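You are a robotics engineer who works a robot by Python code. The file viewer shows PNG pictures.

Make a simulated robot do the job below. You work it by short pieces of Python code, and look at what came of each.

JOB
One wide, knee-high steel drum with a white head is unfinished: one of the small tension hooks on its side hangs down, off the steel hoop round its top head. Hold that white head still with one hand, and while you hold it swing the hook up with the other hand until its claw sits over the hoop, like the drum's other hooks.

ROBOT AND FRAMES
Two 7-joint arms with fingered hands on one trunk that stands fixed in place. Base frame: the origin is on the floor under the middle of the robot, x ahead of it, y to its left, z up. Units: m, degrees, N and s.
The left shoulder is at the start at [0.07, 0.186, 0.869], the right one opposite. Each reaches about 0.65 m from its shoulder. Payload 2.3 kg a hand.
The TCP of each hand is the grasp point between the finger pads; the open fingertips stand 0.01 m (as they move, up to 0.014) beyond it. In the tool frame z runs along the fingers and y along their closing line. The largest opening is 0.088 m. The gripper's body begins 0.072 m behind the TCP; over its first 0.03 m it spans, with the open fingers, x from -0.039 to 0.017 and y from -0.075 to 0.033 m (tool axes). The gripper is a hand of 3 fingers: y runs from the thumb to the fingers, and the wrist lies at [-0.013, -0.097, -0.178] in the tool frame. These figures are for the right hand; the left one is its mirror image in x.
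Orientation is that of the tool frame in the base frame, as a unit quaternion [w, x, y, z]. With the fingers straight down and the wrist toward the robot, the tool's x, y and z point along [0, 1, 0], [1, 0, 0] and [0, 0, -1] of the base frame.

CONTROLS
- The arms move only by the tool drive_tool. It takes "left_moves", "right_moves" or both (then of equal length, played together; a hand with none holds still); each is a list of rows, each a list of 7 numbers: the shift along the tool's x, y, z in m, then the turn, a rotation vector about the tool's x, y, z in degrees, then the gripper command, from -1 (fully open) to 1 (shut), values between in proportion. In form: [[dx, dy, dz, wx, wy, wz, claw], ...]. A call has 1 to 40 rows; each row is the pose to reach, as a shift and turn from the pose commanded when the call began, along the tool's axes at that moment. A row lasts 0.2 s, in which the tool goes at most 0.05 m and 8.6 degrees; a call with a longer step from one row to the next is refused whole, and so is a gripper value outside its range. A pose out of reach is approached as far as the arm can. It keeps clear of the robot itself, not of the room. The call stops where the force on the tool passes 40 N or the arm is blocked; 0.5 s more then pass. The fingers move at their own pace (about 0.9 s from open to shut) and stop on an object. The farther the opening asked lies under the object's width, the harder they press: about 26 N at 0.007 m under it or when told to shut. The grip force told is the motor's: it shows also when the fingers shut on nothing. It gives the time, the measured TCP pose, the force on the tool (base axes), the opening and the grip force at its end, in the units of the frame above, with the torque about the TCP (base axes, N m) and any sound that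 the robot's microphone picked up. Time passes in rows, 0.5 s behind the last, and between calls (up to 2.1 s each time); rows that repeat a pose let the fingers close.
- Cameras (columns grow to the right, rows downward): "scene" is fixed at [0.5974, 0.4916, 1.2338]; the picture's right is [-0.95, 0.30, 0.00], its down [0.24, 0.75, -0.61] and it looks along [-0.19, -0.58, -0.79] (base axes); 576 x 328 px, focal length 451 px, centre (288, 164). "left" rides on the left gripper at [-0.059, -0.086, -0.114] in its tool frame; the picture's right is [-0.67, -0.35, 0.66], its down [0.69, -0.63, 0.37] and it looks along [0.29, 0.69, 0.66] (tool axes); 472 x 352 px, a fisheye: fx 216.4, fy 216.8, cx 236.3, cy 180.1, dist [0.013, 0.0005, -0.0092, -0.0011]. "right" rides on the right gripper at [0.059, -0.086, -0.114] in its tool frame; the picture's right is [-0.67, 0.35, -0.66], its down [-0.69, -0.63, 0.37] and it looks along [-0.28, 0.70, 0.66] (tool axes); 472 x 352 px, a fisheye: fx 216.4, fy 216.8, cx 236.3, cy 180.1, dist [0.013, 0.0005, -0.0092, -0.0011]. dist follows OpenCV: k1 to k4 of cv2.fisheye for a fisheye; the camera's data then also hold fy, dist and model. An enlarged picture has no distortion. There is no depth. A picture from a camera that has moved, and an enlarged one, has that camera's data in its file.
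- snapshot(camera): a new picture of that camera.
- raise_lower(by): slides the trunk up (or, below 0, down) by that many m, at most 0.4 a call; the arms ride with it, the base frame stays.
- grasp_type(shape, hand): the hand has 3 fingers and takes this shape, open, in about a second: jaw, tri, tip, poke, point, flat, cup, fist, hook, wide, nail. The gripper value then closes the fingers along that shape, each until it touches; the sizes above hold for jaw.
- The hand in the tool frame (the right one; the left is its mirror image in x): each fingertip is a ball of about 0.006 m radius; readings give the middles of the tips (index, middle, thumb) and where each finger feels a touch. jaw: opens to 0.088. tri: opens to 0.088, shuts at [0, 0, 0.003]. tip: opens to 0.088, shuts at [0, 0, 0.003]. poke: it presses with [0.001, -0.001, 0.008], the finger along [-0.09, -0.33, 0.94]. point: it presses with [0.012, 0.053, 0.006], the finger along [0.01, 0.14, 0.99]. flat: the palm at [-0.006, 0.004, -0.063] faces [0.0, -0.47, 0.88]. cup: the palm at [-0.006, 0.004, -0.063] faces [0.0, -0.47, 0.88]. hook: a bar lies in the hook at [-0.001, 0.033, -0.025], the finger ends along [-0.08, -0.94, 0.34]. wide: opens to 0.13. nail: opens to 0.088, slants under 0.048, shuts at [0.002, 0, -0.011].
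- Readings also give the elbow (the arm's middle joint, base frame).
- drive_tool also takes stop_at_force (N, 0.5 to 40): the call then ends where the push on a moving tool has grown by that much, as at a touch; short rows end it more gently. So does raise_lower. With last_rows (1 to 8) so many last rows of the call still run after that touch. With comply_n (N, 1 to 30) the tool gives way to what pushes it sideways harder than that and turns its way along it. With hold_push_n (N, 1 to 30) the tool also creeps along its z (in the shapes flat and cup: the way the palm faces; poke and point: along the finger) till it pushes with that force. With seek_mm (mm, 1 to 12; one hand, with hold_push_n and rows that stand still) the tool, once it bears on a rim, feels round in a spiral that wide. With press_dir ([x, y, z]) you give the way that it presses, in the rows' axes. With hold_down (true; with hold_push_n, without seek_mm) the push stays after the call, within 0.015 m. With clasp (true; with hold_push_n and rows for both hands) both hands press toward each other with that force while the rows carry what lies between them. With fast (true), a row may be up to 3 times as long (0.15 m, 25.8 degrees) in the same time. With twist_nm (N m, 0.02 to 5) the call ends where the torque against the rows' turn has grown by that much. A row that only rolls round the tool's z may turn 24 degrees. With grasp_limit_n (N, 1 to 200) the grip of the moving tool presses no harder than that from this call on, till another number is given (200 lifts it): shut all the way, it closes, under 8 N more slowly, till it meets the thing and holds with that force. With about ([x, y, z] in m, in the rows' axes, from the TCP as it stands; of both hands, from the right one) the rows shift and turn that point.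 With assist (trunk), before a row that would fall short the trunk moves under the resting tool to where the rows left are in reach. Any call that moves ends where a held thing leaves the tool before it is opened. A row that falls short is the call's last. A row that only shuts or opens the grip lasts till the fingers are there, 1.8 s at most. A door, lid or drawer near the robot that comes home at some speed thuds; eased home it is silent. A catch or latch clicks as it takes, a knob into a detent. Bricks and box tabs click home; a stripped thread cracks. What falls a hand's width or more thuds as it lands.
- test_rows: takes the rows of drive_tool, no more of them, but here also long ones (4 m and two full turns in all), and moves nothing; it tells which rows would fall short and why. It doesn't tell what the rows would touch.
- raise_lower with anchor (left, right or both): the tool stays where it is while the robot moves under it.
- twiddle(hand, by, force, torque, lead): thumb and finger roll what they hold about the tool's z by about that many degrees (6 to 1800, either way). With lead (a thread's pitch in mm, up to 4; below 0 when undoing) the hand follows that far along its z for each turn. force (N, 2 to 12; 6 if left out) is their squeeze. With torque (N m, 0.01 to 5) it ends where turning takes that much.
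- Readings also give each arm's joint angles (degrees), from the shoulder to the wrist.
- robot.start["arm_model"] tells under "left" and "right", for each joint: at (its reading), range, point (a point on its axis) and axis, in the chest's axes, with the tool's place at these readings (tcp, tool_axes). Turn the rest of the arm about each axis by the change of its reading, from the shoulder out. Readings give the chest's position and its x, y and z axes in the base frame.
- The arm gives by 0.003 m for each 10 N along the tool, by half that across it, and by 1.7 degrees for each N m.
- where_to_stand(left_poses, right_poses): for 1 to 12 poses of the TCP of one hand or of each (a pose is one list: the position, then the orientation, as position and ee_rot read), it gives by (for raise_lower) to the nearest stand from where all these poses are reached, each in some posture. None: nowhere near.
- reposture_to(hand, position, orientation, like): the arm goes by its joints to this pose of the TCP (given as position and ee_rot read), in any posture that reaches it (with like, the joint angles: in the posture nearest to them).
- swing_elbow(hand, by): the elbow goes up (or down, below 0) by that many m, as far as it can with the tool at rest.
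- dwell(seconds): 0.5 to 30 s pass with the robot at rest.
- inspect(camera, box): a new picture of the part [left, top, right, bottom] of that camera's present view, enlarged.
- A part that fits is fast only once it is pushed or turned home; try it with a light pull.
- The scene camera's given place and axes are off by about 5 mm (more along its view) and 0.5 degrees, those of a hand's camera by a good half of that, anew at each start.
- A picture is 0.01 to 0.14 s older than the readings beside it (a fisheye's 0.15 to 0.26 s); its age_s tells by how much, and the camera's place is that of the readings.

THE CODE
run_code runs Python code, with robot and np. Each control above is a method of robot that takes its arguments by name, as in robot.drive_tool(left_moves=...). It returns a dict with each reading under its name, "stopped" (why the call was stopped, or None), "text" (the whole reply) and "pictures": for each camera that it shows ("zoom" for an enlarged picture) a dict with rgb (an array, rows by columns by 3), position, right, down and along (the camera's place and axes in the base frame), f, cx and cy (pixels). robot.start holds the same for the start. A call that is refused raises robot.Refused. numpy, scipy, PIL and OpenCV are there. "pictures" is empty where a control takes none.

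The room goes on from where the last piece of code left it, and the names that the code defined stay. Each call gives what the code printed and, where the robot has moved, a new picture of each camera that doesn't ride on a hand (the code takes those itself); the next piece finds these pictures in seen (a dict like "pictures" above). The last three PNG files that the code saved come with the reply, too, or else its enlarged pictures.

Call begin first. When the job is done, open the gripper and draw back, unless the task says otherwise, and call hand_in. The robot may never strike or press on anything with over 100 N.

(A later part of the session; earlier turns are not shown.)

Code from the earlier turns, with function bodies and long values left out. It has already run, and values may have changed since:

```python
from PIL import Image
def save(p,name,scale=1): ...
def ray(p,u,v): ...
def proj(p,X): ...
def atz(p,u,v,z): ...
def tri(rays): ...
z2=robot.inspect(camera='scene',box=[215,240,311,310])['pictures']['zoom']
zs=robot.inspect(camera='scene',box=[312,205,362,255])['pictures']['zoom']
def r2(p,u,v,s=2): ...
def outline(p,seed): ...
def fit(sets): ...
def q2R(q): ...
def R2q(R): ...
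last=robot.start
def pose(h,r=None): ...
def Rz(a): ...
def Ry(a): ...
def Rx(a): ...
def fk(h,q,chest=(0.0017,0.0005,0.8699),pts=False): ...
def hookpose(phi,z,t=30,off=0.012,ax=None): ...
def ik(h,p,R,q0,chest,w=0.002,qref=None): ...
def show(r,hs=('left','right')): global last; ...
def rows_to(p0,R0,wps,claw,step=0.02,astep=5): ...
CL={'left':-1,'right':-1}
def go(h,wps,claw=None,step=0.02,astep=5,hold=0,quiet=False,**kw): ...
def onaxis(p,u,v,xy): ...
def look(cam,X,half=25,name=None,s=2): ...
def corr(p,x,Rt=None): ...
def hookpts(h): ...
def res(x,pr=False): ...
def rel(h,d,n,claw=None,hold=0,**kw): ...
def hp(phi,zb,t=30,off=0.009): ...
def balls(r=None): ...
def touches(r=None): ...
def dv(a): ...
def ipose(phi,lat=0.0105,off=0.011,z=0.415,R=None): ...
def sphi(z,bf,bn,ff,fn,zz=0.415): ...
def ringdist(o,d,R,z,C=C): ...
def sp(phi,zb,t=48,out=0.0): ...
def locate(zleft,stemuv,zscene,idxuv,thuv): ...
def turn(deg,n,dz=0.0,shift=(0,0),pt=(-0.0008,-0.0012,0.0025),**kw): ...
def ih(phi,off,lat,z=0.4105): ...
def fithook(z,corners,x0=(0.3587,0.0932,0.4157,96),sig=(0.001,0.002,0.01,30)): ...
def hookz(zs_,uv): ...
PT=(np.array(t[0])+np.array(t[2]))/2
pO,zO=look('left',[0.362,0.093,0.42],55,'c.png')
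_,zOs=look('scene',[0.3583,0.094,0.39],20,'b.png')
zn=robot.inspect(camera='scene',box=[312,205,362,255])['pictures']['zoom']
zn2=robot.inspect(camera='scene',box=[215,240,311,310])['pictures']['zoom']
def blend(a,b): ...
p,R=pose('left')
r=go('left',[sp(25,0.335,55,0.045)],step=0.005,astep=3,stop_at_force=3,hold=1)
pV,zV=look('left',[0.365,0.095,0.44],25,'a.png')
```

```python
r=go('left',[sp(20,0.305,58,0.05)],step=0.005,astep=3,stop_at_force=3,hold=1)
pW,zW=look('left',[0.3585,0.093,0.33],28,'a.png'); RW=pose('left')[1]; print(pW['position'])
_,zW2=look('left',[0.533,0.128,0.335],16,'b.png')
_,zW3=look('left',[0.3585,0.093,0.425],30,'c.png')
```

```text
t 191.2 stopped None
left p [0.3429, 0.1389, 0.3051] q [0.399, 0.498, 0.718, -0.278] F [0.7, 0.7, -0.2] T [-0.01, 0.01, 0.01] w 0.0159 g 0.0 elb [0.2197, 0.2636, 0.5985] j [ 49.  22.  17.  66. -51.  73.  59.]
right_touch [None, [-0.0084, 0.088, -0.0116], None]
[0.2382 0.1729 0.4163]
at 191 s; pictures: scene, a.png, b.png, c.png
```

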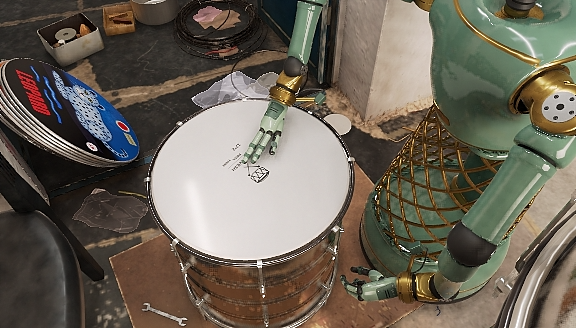

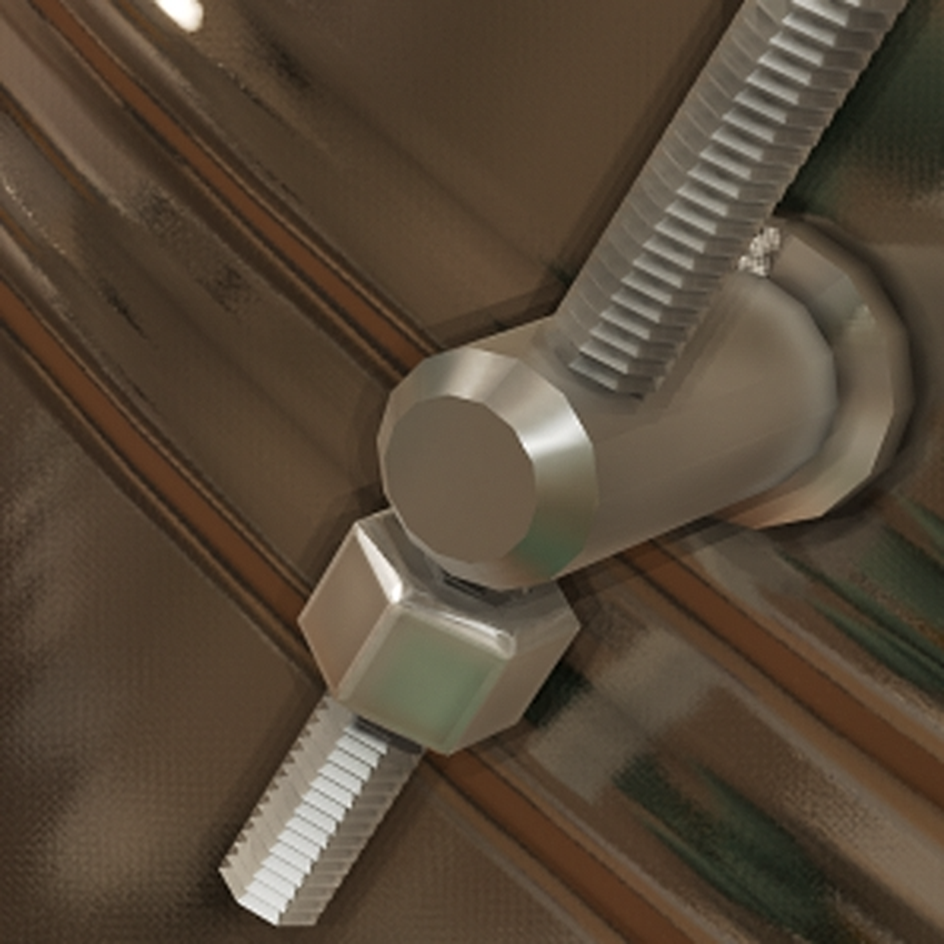

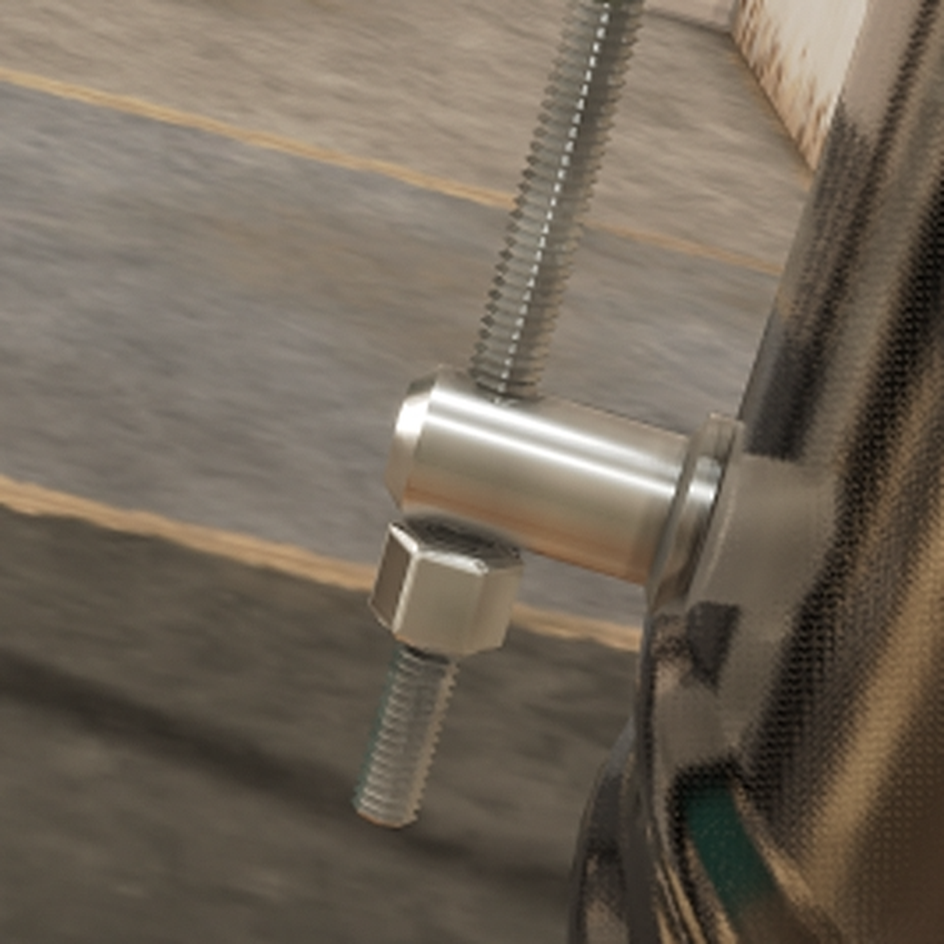

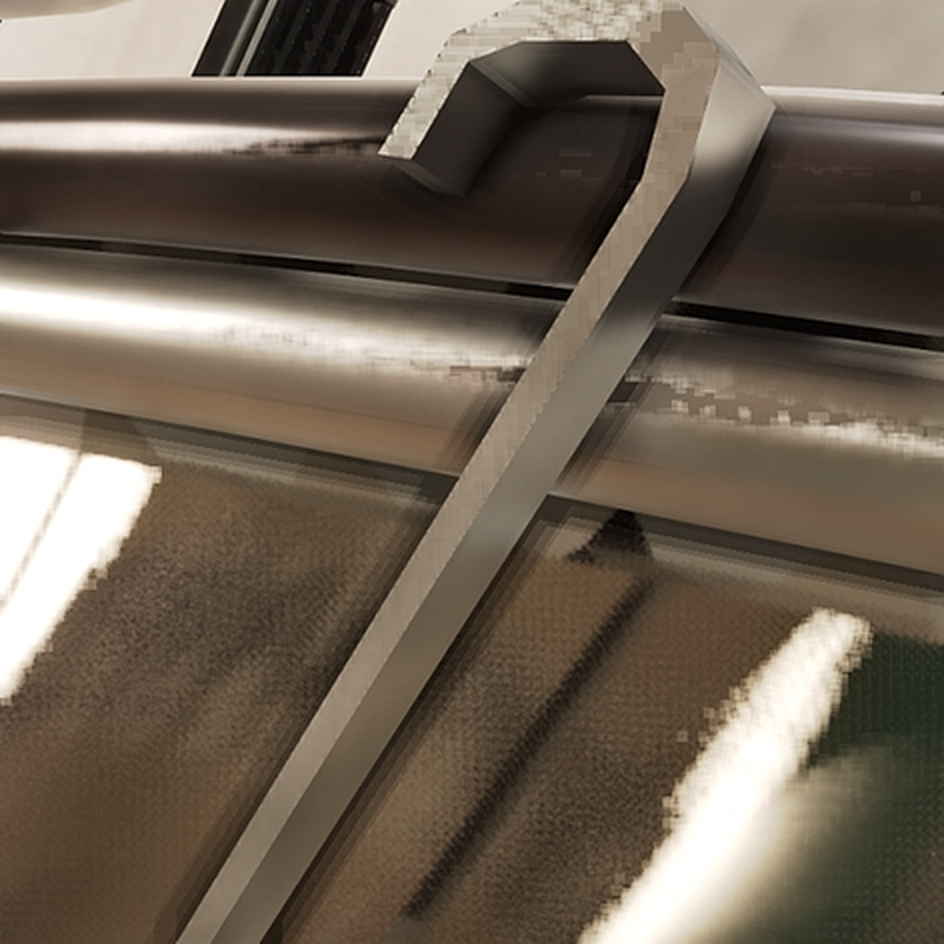

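```python
A3=np.array([0.3603,0.0915,0.])
r=go('left',[sp(28,0.376,52,0.04),sp(28,0.376,52,0.015)],step=0.006,astep=3,stop_at_force=3,hold=1)
e=A3+[0,0,0.376]-np.mean(balls(),0)
r=rel('left',e,8,stop_at_force=3,hold=1); print(np.mean(balls(),0))
pO,zO=look('left',[0.359,0.093,0.38],40,'a.png')
_,zOs=look('scene',[0.3583,0.094,0.40],20,'b.png')
```

```text
t 195.6 stopped None
left p [0.349, 0.1077, 0.3783] q [0.374, 0.466, 0.77, -0.225] F [0.3, -0.6, -0.2] T [0.06, 0.0, 0.0] w 0.0159 g 0.0 elb [0.2613, 0.2705, 0.6607] j [ 70.  24.  20. 104. -33.  79.  33.]
right_touch [None, [-0.009, 0.0883, -0.013], None]
t 197.9 stopped None
left p [0.3593, 0.0957, 0.3792] q [0.374, 0.466, 0.77, -0.225] F [0.3, -0.5, -0.4] T [-0.01, 0.01, 0.02] w 0.0159 g 0.1 elb [0.2646, 0.2624, 0.6636] j [ 70.  22.  22. 103. -30.  77.  32.]
right_touch [None, [-0.0095, 0.0873, -0.0127], None]
[[0.0006, 0.0151, 0.003], [0.009, -0.0025, -0.0392], [-0.0003, -0.0151, 0.0028]] rightF [1.0, 1.6, 7.4]
[0.3603 0.0938 0.3773]
at 198 s; pictures: scene, a.png, b.png
```

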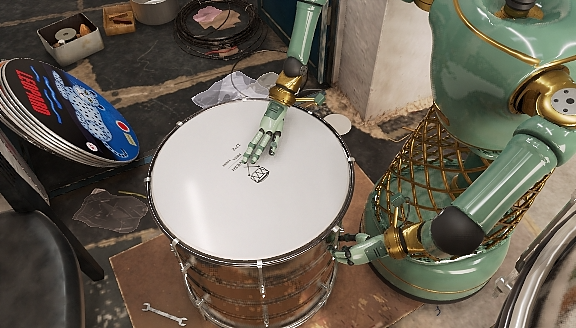

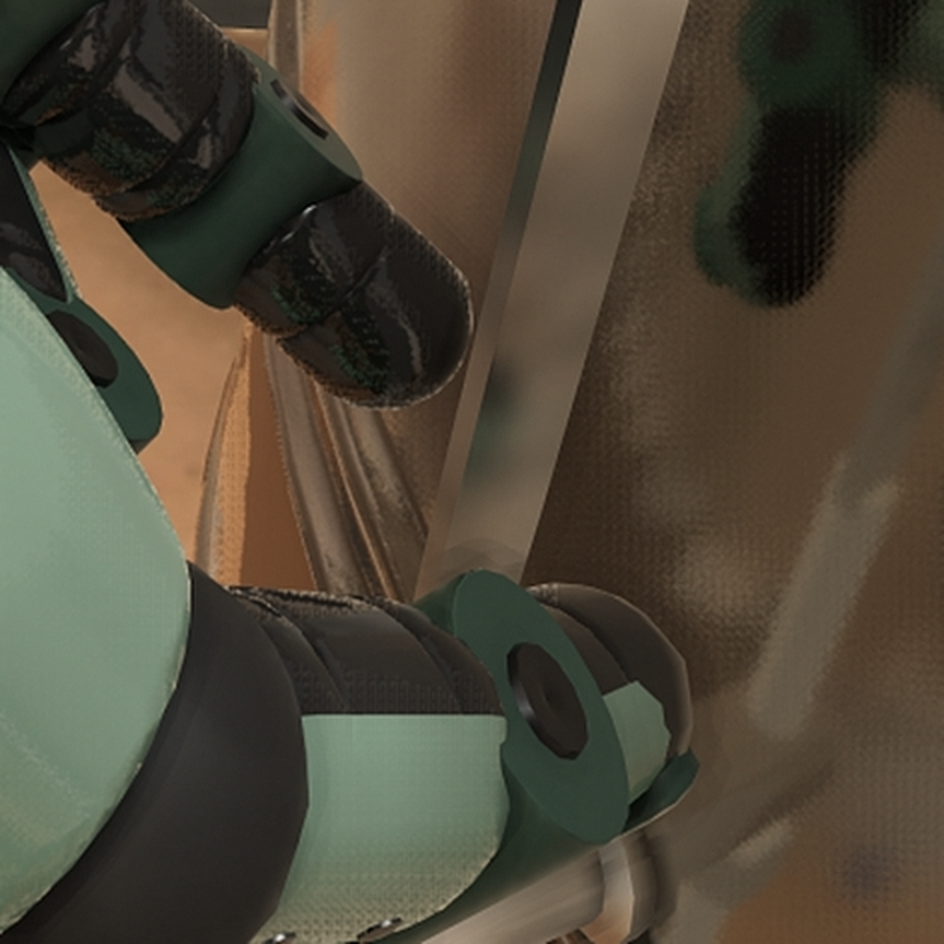

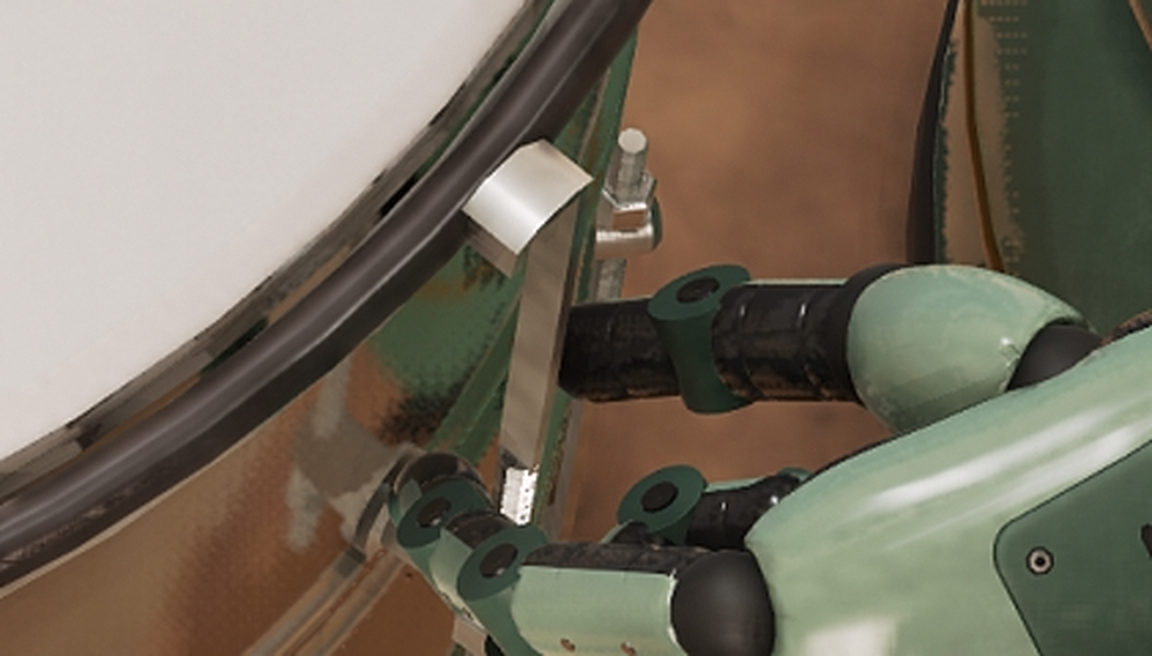

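```python
r=robot.drive_tool(left_moves=[[0,0,0,0,0,0,1]]*4,grasp_limit_n=22); CL['left']=1; show(r,('left',)); print(r['left_fingertips'],touches())
r=rel('left',[0,0,0.009],14,stop_at_force=5,hold=1)
t=last['left_touch']; PT=(np.array(t[0])+np.array(t[2]))/2; print(PT)
r=turn(-20,12,dz=0.0,pt=PT,twist_nm=0.15); print(touches())
print([l for l in r['text'].split('\n') if not l.startswith(('left_','right_'))])
pO,zO=look('left',[0.362,0.093,0.415],60,'c.png')
_,zOs=look('scene',[0.3583,0.094,0.40],20,'b.png')
```

```text
t 199.4 stopped None
left p [0.3589, 0.0924, 0.3787] q [0.374, 0.466, 0.77, -0.226] F [-2.4, -2.5, 0.1] T [0.01, 0.04, 0.04] w 0.0002 g 22.2 elb [0.2637, 0.2625, 0.6609] j [ 70.  22.  22. 103. -30.  77.  32.]
left_touch [[-0.0017, 0.0, 0.0017], None, [0.0005, -0.0029, 0.0018]]
right_touch [None, [-0.009, 0.0882, -0.0119], None]
[[-0.0024, 0.0029, 0.0009], [0.0072, -0.0032, -0.0449], [0.0, -0.0046, 0.0018]] [array([0.36  , 0.0903, 0.379 ]), None, array([0.3568, 0.0901, 0.3772])]
t 201.2 stopped stopped in row 6 (left hand): the force on the tool changed by as much as was asked; the commanded pose now lies on the row's line, as far along as the tool got
left p [0.359, 0.093, 0.3793] q [0.374, 0.466, 0.77, -0.226] F [-2.7, -1.3, -2.6] T [-0.01, 0.03, 0.02] w 0.0002 g 21.5 elb [0.2656, 0.2629, 0.6641] j [ 70.  22.  22. 103. -30.  78.  32.]
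left_touch [[-0.0016, -0.0007, 0.0023], None, [0.0003, -0.0024, 0.0015]]
right_touch [None, [-0.0092, 0.088, -0.0124], None]
[[-0.0024, 0.0029, 0.0009], [0.0073, -0.0018, -0.0485], [0.0, -0.0046, 0.0018]] rightF [-0.6, -0.1, 6.4]
[-0.0007 -0.0015  0.0019]
t 204.2 stopped None
left p [0.3604, 0.0928, 0.3796] q [0.33, 0.591, 0.677, -0.288] F [-1.5, 0.7, -2.1] T [0.0, 0.0, 0.07] w 0.0002 g 22.2 elb [0.2696, 0.2684, 0.6836] j [ 76.  22.  13.  95. -52.  64.  43.]
left_touch [[-0.0024, -0.0004, 0.0031], None, [-0.0007, -0.0035, 0.0012]]
right_touch [None, [-0.009, 0.0881, -0.0126], None]
[[-0.0024, 0.0029, 0.0009], [0.0073, -0.0018, -0.0485], [-0.0024, -0.006, 0.0019]] c [0.3591 0.0907 0.3789] rightF [-0.7, 0.8, 7.1]
[array([0.3605, 0.0889, 0.3796]), None, array([0.3571, 0.091 , 0.3794])]
['t: 204.2', "left joints allow a turn about the tool's z of: [80.0, -170.0]", 'trunk travel left (down, up): [-0.315, 0.525]', 'chest position: [0.0007, -0.0006, 0.7577]', 'chest axes: [[1.0, 0.0002, -0.0009], [-0.0002, 1.0, -0.0001], [0.0009, 0.0001, 1.0]]']
at 204 s; pictures: scene, c.png, b.png
```

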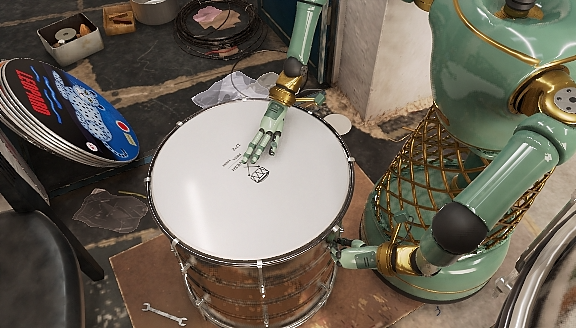

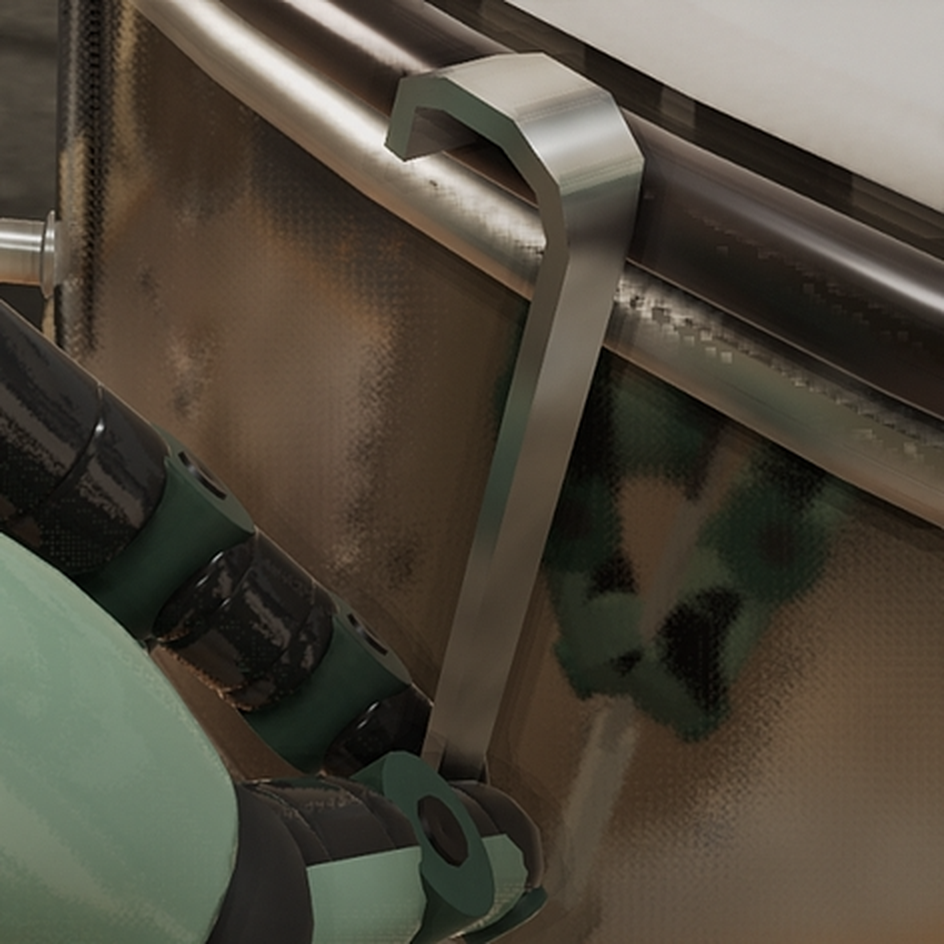

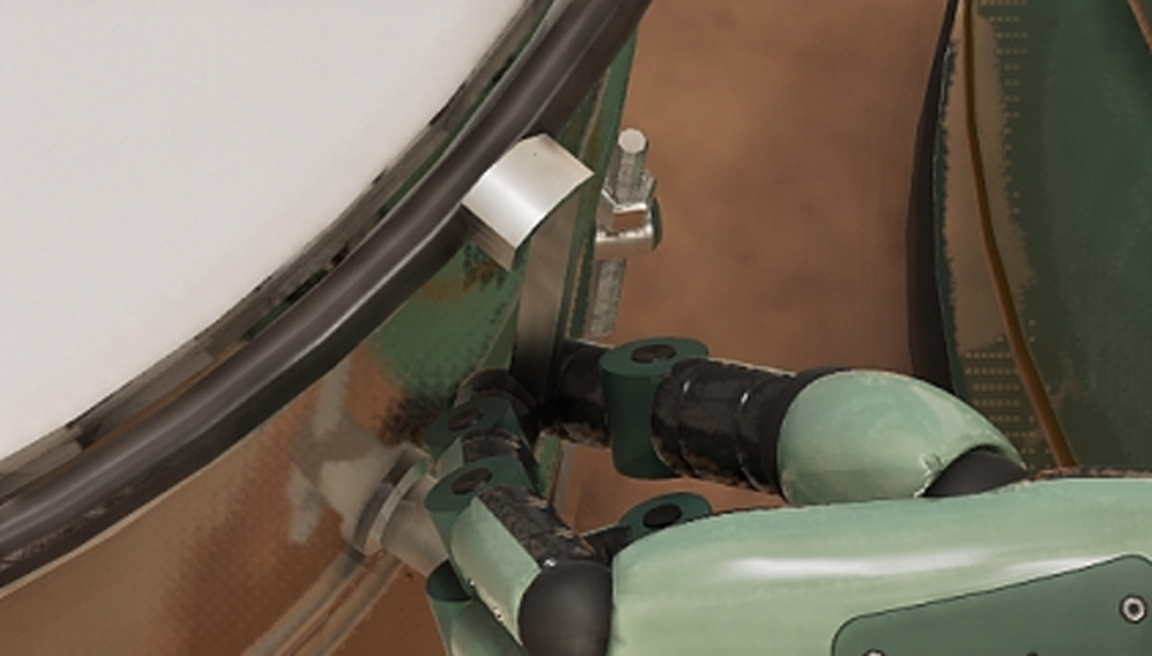

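```python
ims=[]
def crop(z): return Image.fromarray(z['rgb']).crop((200,40,340,170)).resize((560,520),Image.LANCZOS)
ims.append(crop(zOs))
for i in range(3):
    r=rel('left',[0,0,0.0015],3,hold=2)
    _,z=look('scene',[0.3583,0.094,0.40],20); ims.append(crop(z))
    if r['left_force'][2]<-10: break
W=Image.new('RGB',(1120,1040))
for i,m in enumerate(ims): W.paste(m,(560*(i%2),520*(i//2)))
W.save('a.png')
```

```text
t 205.3 stopped None
left p [0.3605, 0.0928, 0.38] q [0.329, 0.59, 0.678, -0.289] F [-3.1, -1.6, -5.0] T [0.04, -0.02, 0.08] w 0.0002 g 22.3 elb [0.2696, 0.2684, 0.6836] j [ 77.  22.  13.  95. -52.  64.  43.]
left_touch [[-0.0019, -0.0007, 0.0026], None, [-0.0007, -0.0028, 0.0016]]
right_touch [None, [-0.0092, 0.0879, -0.0131], None]
[[-0.0024, 0.0029, 0.0009], [0.0073, -0.0018, -0.0485], [-0.0018, -0.0067, 0.0023]] rightF [-0.7, -0.7, 7.4]
t 206.8 stopped None
left p [0.3605, 0.094, 0.38] q [0.33, 0.59, 0.678, -0.288] F [-3.0, 0.6, -7.4] T [0.03, 0.04, 0.13] w 0.0002 g 22.3 elb [0.2728, 0.2689, 0.687] j [ 77.  22.  13.  96. -52.  64.  43.]
left_touch [[-0.0028, -0.0002, 0.0031], None, [0.0004, -0.0029, 0.001]]
right_touch [None, [-0.0082, 0.0885, -0.0131], None]
[[-0.0005, 0.0037, 0.0018], [0.0073, -0.0018, -0.0485], [-0.0003, -0.0059, 0.0022]] rightF [-0.5, 0.1, 8.0]
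t 208.1 stopped None
left p [0.3603, 0.0929, 0.3814] q [0.33, 0.59, 0.678, -0.289] F [-3.0, -0.6, -9.8] T [0.04, 0.03, 0.09] w 0.0002 g 22.3 elb [0.2749, 0.267, 0.6854] j [ 77.  22.  13.  96. -52.  64.  43.]
left_touch [[-0.0017, -0.0005, 0.0025], None, [0.0023, -0.0026, 0.0005]]
right_touch [None, [-0.0084, 0.0881, -0.0126], None]
[[-0.0005, 0.0037, 0.0018], [0.0073, -0.0018, -0.0485], [-0.0003, -0.0059, 0.0022]] rightF [0.0, 0.6, 7.2]
at 208 s; pictures: scene, a.png
```

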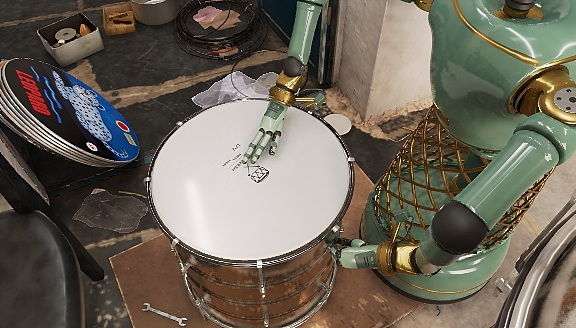

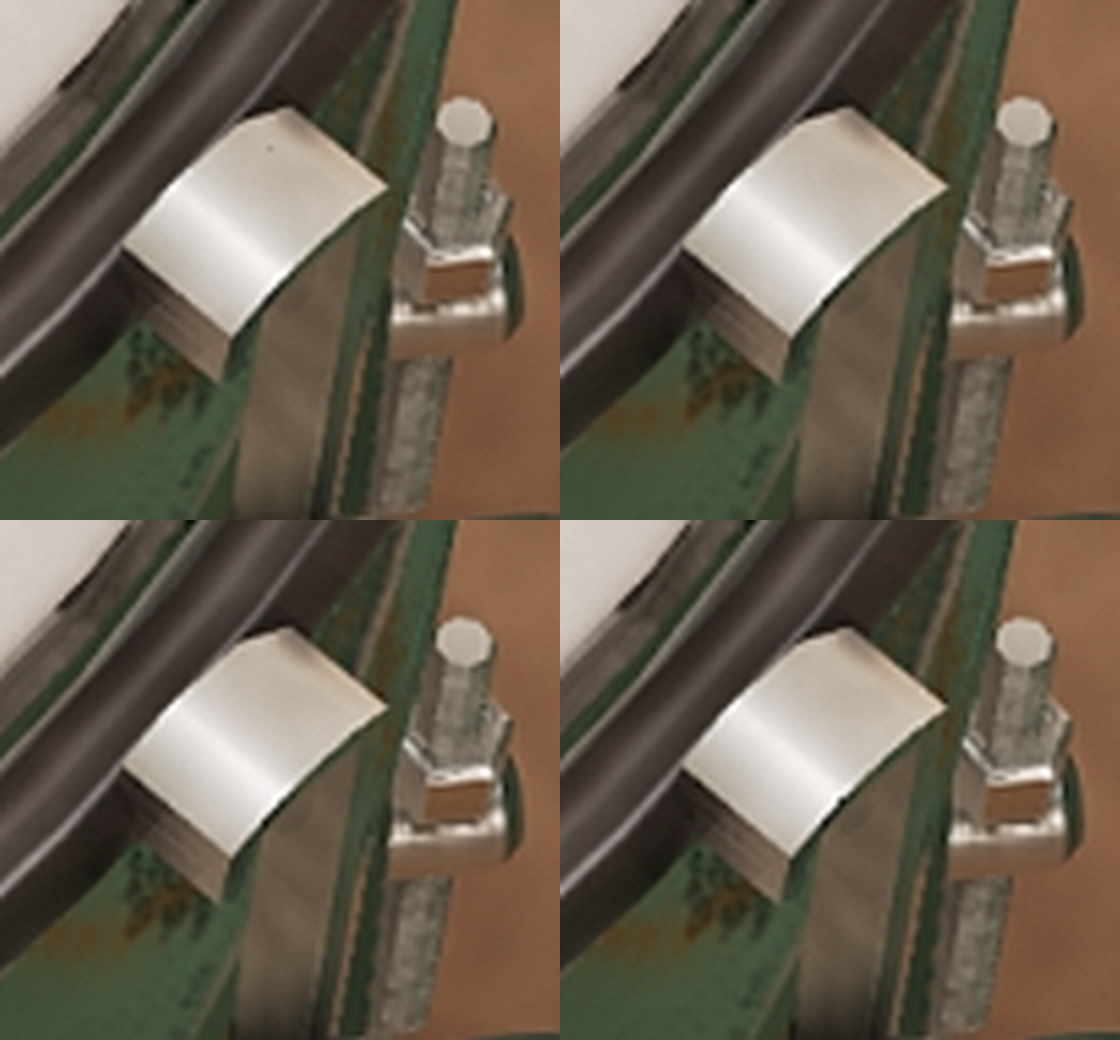

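```python
r=rel('left',[-0.0005,0,-0.0035],4,hold=2)
_,z0=look('scene',[0.3583,0.094,0.40],20)
p,R=pose('right'); d=[float(x) for x in R.T@np.array([0,0,-1.])]
r=robot.drive_tool(right_moves=[[0,0,0,0,0,0,-1]]*12,hold_push_n=18,press_dir=d,hold_down=True); show(r)
print(r['right_fingertips'])
p,R=pose('right'); print([None if t is None else p+R@np.array(t) for t in r['right_touch']])
_,z1_=look('scene',[0.3583,0.094,0.40],20)
blend(z0,z1_).save('a.png')
_,z=look('scene',[0.45,-0.14,0.46],45,'b.png')
```

```text
t 209.5 stopped None
left p [0.3609, 0.0927, 0.3796] q [0.331, 0.59, 0.678, -0.288] F [-3.2, 1.9, -3.1] T [-0.01, 0.06, 0.07] w 0.0002 g 22.3 elb [0.2716, 0.2693, 0.6847] j [ 76.  22.  13.  95. -52.  64.  44.]
left_touch [[-0.0025, -0.0001, 0.0026], None, [-0.0007, -0.0031, 0.0008]]
right_touch [None, [-0.0094, 0.0885, -0.0132], None]
[[-0.0021, 0.0027, 0.0023], [0.0073, -0.0018, -0.0485], [-0.0003, -0.0059, 0.0022]] rightF [-0.7, -0.4, 6.3]
t 212.4 stopped None
left p [0.3604, 0.0929, 0.3797] q [0.332, 0.59, 0.678, -0.287] F [0.4, 0.6, -4.2] T [0.03, 0.0, 0.08] w 0.0002 g 22.1 elb [0.2716, 0.2693, 0.6847] j [ 76.  22.  13.  95. -52.  64.  44.]
right p [0.4317, -0.1674, 0.4057] q [0.065, 0.42, 0.895, 0.136] F [0.4, -1.6, 19.6] T [0.94, -1.24, -0.05] w 0.0001 g 0.0 elb [0.2394, -0.34, 0.7215] j [ 85.  46.  37.  90. -76.  22. -13.]
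left_touch [[-0.0026, 0.0007, 0.0026], None, [-0.0002, -0.0033, 0.0011]]
right_touch [[0.0093, 0.0805, -0.0181], [-0.009, 0.0891, -0.0154], None]
[[0.01, 0.0808, -0.0221], [-0.009, 0.0892, -0.0181], [0.0336, 0.0478, -0.0388]]
[array([ 0.4807, -0.1145,  0.4469]), array([ 0.4993, -0.1229,  0.447 ]), None]
at 212 s; pictures: scene, a.png, b.png
```

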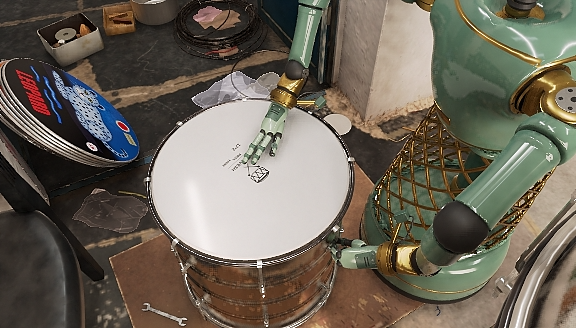

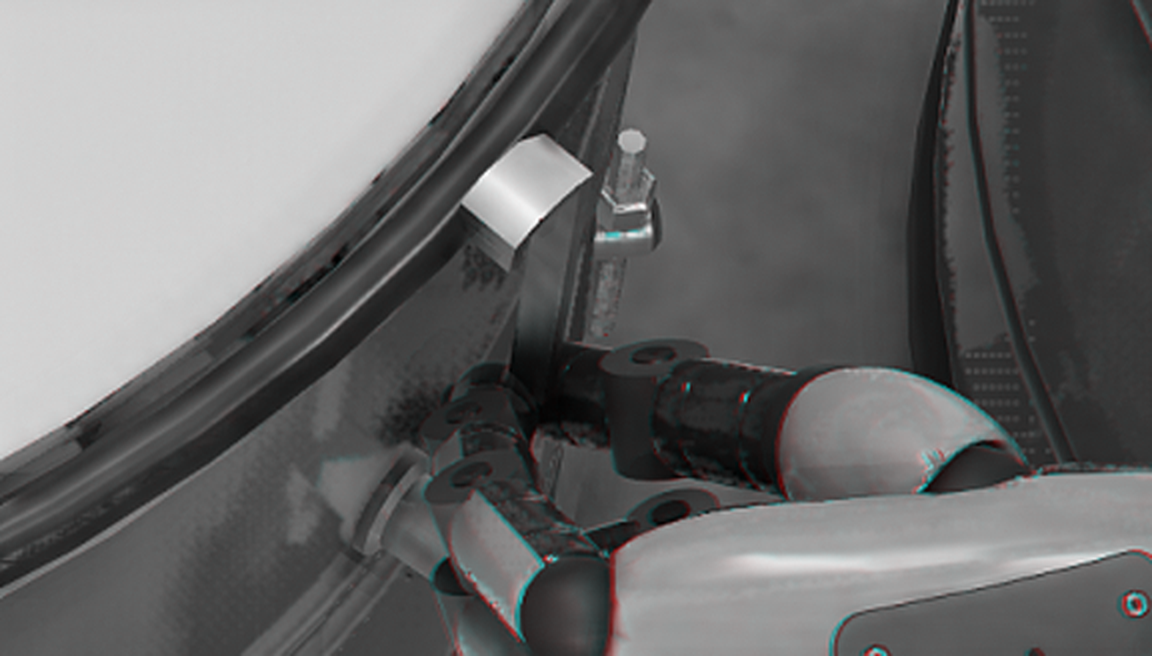

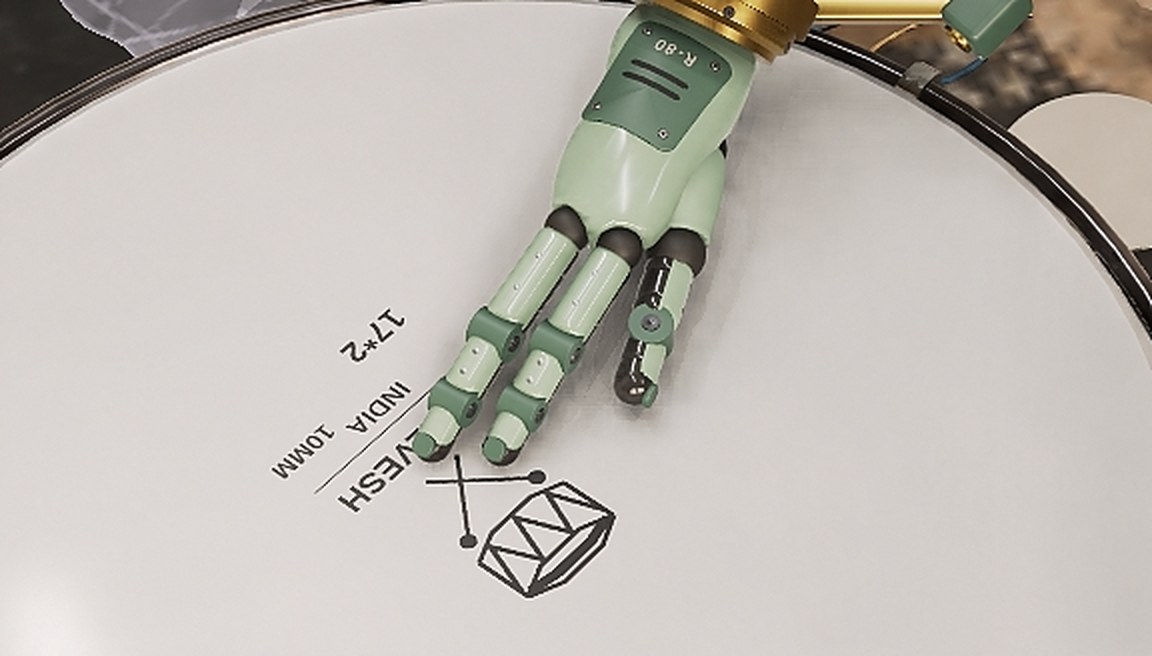

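```python
r=robot.drive_tool(right_moves=[[0,0,0,0,0,0,-1]]*10,hold_push_n=12,press_dir=d,hold_down=True); show(r,('right',))
r=turn(18,8,dz=-0.0005,pt=PT); 
_,z0=look('scene',[0.3583,0.094,0.40],20)
ims=[crop(z0)]
r=rel('left',0.007*dv(124),10,stop_at_force=7,hold=2)
_,z1_=look('scene',[0.3583,0.094,0.40],20); ims.append(crop(z1_))
blend(z0,z1_).save('a.png')
```

```text
t 214.9 stopped None
right p [0.4312, -0.168, 0.4119] q [0.059, 0.421, 0.896, 0.127] F [1.3, 0.0, 13.0] T [0.58, -0.74, 0.0] w 0.0807 g 0.0 elb [0.236, -0.3434, 0.7293] j [ 87.  46.  36.  91. -74.  20. -15.]
left_touch [[-0.0017, 0.0009, 0.0029], None, [0.0003, -0.0028, 0.0011]]
right_touch [[0.0096, 0.0771, -0.0149], [-0.0092, 0.0867, -0.012], None]
t 217.2 stopped None
left p [0.3595, 0.0924, 0.3807] q [0.371, 0.478, 0.762, -0.231] F [-2.2, -3.8, -2.8] T [0.01, 0.03, 0.06] w 0.0002 g 22.5 elb [0.2656, 0.2652, 0.6679] j [ 71.  22.  21. 103. -32.  76.  33.]
left_touch [[-0.0022, -0.0004, 0.0016], None, [0.0014, -0.0019, 0.0017]]
right_touch [None, [-0.0091, 0.0889, -0.0135], None]
[[-0.0021, 0.0027, 0.0023], [0.0072, -0.0019, -0.0506], [0.001, -0.0052, 0.0018]] c [0.3589 0.09   0.38  ] rightF [0.1, -1.1, 10.6]
t 219.6 stopped stopped in row 9 (left hand): the force on the tool changed by as much as was asked; the commanded pose now lies on the row's line, as far along as the tool got
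left p [0.3602, 0.0944, 0.3794] q [0.372, 0.478, 0.762, -0.231] F [1.4, -3.6, -3.6] T [0.0, 0.01, 0.02] w 0.0002 g 22.0 elb [0.2702, 0.2658, 0.6642] j [ 71.  22.  21. 103. -32.  76.  33.]
left_touch [[-0.0024, -0.0002, 0.0033], None, [-0.0001, -0.0008, 0.0017]]
right_touch [[0.0102, 0.0791, -0.0162], [-0.0087, 0.0878, -0.0131], None]
[[-0.0016, 0.0041, 0.0035], [0.0072, -0.0019, -0.0506], [0.0005, -0.0052, 0.0013]] rightF [0.5, -0.5, 12.8]
at 220 s; pictures: scene, a.png
```

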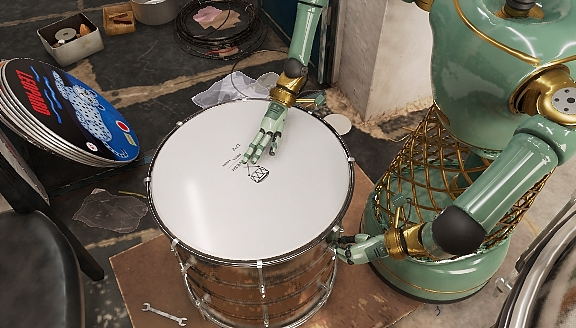

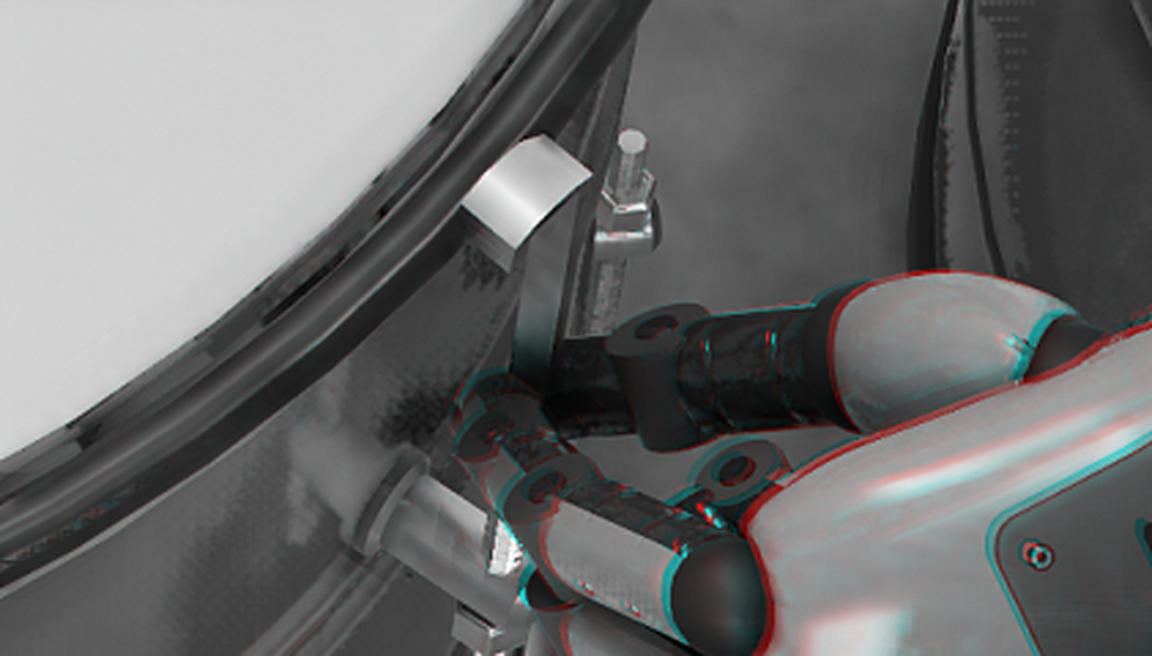

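```python
r=rel('left',-0.003*dv(110)+np.array([0,0,-0.0045]),6,hold=1)
r=rel('left',[0,0,0],1,claw=0.45,hold=2)
p,R=pose('left')
r=go('left',[(p+0.022*dv(118),R)],step=0.004,stop_at_force=3)
A3=np.array([0.3598,0.0920,0.]); tipI=np.array(last['left_fingertips'][0]); Rh=sp(30,0.4,58)[1]
r=go('left',[ih(27,0.013,0.022,0.422),ih(27,0.013,0.0075,0.424)],step=0.004,astep=2,stop_at_force=2.5,hold=1)
print(balls())
_,zS=look('left',[0.368,0.10,0.435],35,'a.png')
_,zSs=look('scene',[0.3583,0.094,0.43],16,'b.png')
```

```text
t 221.4 stopped None
left p [0.3593, 0.0931, 0.3783] q [0.372, 0.479, 0.761, -0.231] F [-0.3, -0.7, 1.8] T [-0.01, 0.0, 0.02] w 0.0002 g 21.9 elb [0.2633, 0.2635, 0.6646] j [ 70.  22.  21. 102. -32.  76.  33.]
left_touch [[-0.0014, 0.0001, 0.0029], None, [-0.0008, -0.0017, 0.0019]]
right_touch [[0.0097, 0.0787, -0.0163], [-0.0087, 0.0885, -0.0135], None]
[[-0.0016, 0.0041, 0.0035], [0.0072, -0.0019, -0.0506], [-0.0011, -0.0046, 0.0022]] rightF [0.2, -0.4, 12.0]
t 223.3 stopped None
left p [0.3604, 0.0933, 0.3768] q [0.372, 0.479, 0.761, -0.231] F [-0.4, 0.3, 0.2] T [-0.03, -0.01, 0.04] w 0.0263 g 0.1 elb [0.2661, 0.2621, 0.6626] j [ 70.  22.  21. 102. -32.  76.  33.]
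right_touch [[0.0101, 0.0792, -0.0163], [-0.0102, 0.0872, -0.0126], None]
[[0.0003, 0.0182, 0.003], [0.0077, -0.0027, -0.0404], [-0.0009, -0.0188, 0.002]] rightF [-0.1, -0.8, 11.7]
t 225.1 stopped None
left p [0.3491, 0.1116, 0.3769] q [0.372, 0.479, 0.761, -0.231] F [0.5, -0.7, -0.1] T [0.02, 0.01, 0.0] w 0.0263 g 0.0 elb [0.2617, 0.2763, 0.6644] j [ 70.  25.  19. 103. -36.  78.  34.]
right_touch [[0.0096, 0.0804, -0.016], [-0.0089, 0.0889, -0.0129], None]
t 228.9 stopped None
left p [0.3513, 0.0972, 0.4252] q [0.418, 0.44, 0.757, -0.243] F [0.1, 0.3, 0.2] T [-0.02, 0.02, 0.0] w 0.0263 g 0.1 elb [0.2646, 0.2828, 0.6805] j [ 75.  27.  22. 115. -35.  85.  32.]
right_touch [None, [-0.0086, 0.0885, -0.014], None]
(array([0.3683, 0.1041, 0.4233]), array([0.336 , 0.086 , 0.4249]))
at 229 s; pictures: scene, a.png, b.png
```

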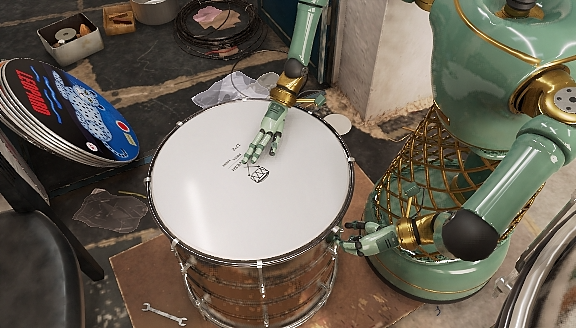

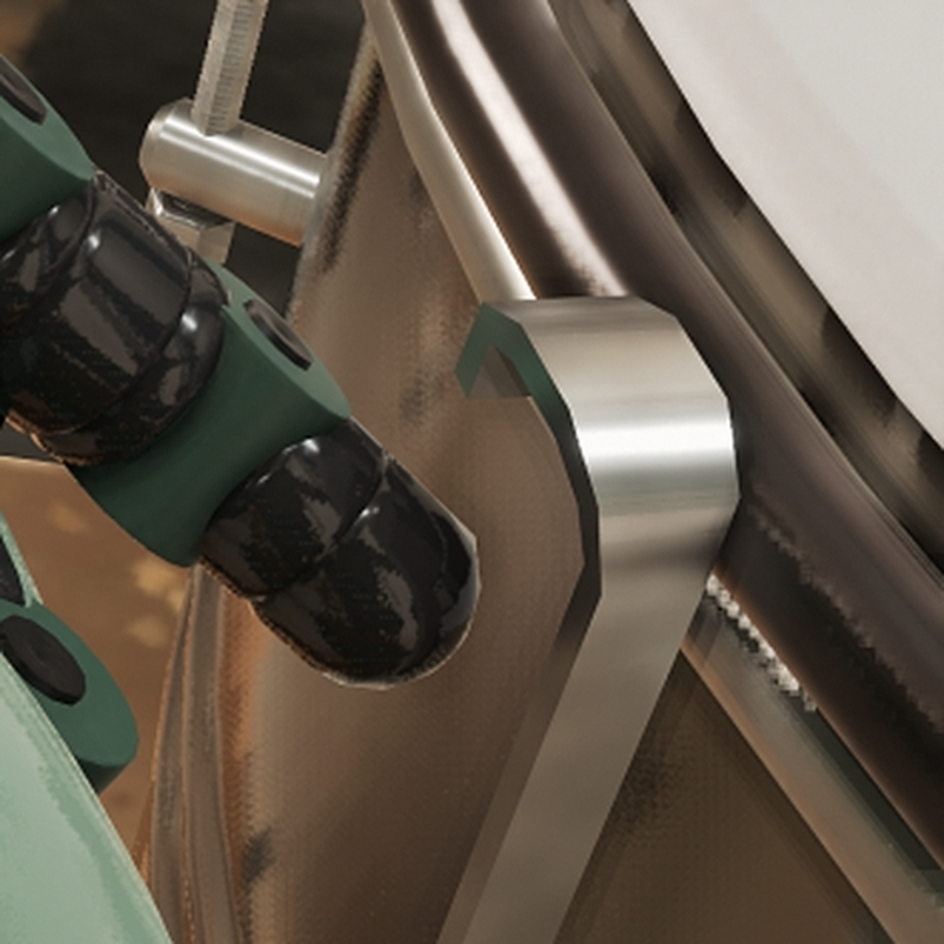

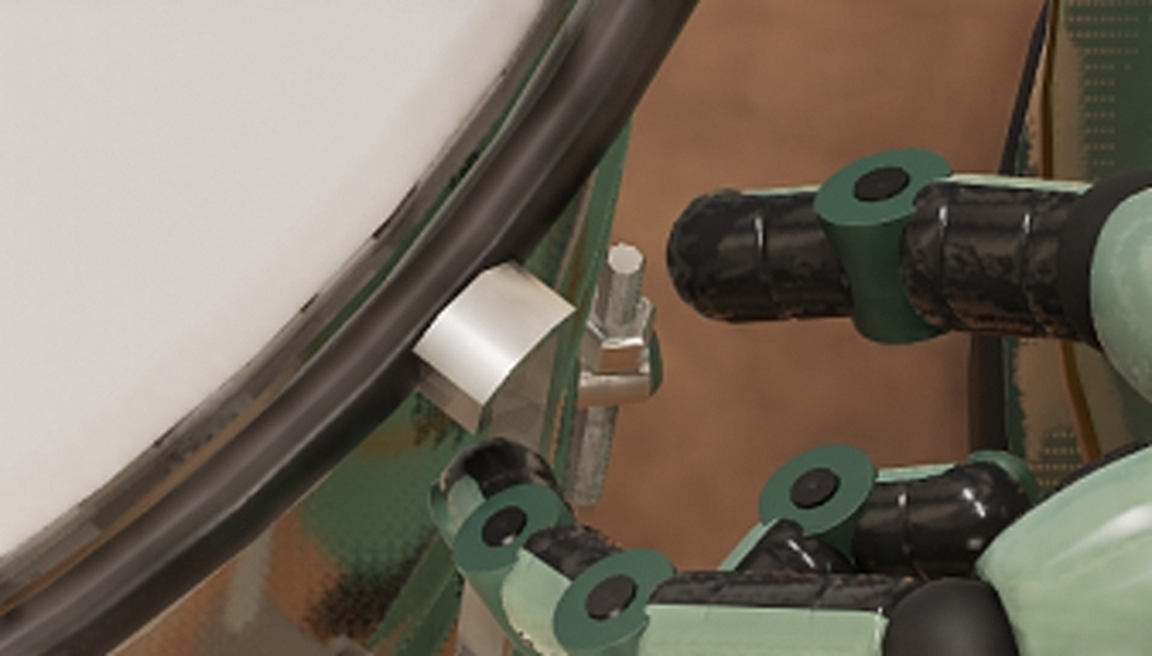

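```python
r=rel('left',np.array([0,0,0.008])+0.001*dv(-63),4,stop_at_force=2)
r=rel('left',[0,0,0.014],24,stop_at_force=2,hold=1)
print(balls(),touches())
_,zS=look('left',[0.368,0.10,0.44],30,'a.png')
_,zSs=look('scene',[0.3583,0.094,0.43],16,'b.png')
```

```text
t 230.2 stopped None
left p [0.3513, 0.0955, 0.4331] q [0.418, 0.439, 0.757, -0.244] F [-0.1, -0.2, -1.4] T [0.01, 0.03, 0.0] w 0.0263 g 0.1 elb [0.2654, 0.2843, 0.6872] j [ 76.  28.  21. 117. -34.  85.  31.]
right_touch [[0.0098, 0.0795, -0.0163], [-0.0091, 0.0886, -0.0136], None]
[[0.0003, 0.0182, 0.003], [0.0077, -0.0027, -0.0404], [-0.0009, -0.0188, 0.002]] rightF [-0.3, -0.1, 11.3]
t 232.9 stopped stopped in row 11 (left hand): the force on the tool changed by as much as was asked; the commanded pose now lies on the row's line, as far along as the tool got
left p [0.3502, 0.0981, 0.4398] q [0.418, 0.439, 0.757, -0.243] F [-1.9, 2.9, 0.5] T [0.01, -0.01, 0.01] w 0.0232 g 0.0 elb [0.2655, 0.2854, 0.6936] j [ 78.  28.  21. 119. -34.  86.  31.]
left_touch [[-0.004, 0.0183, 0.0069], None, None]
right_touch [[0.0098, 0.0806, -0.016], [-0.0094, 0.088, -0.013], None]
[[0.0001, 0.0179, 0.004], [0.0077, -0.0027, -0.0404], [-0.0009, -0.0188, 0.002]] rightF [0.1, 0.3, 10.7]
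(array([0.3674, 0.1041, 0.4376]), array([0.335 , 0.0869, 0.4395])) [array([0.37  , 0.1003, 0.4395]), None, None]
at 233 s; pictures: scene, a.png, b.png
```

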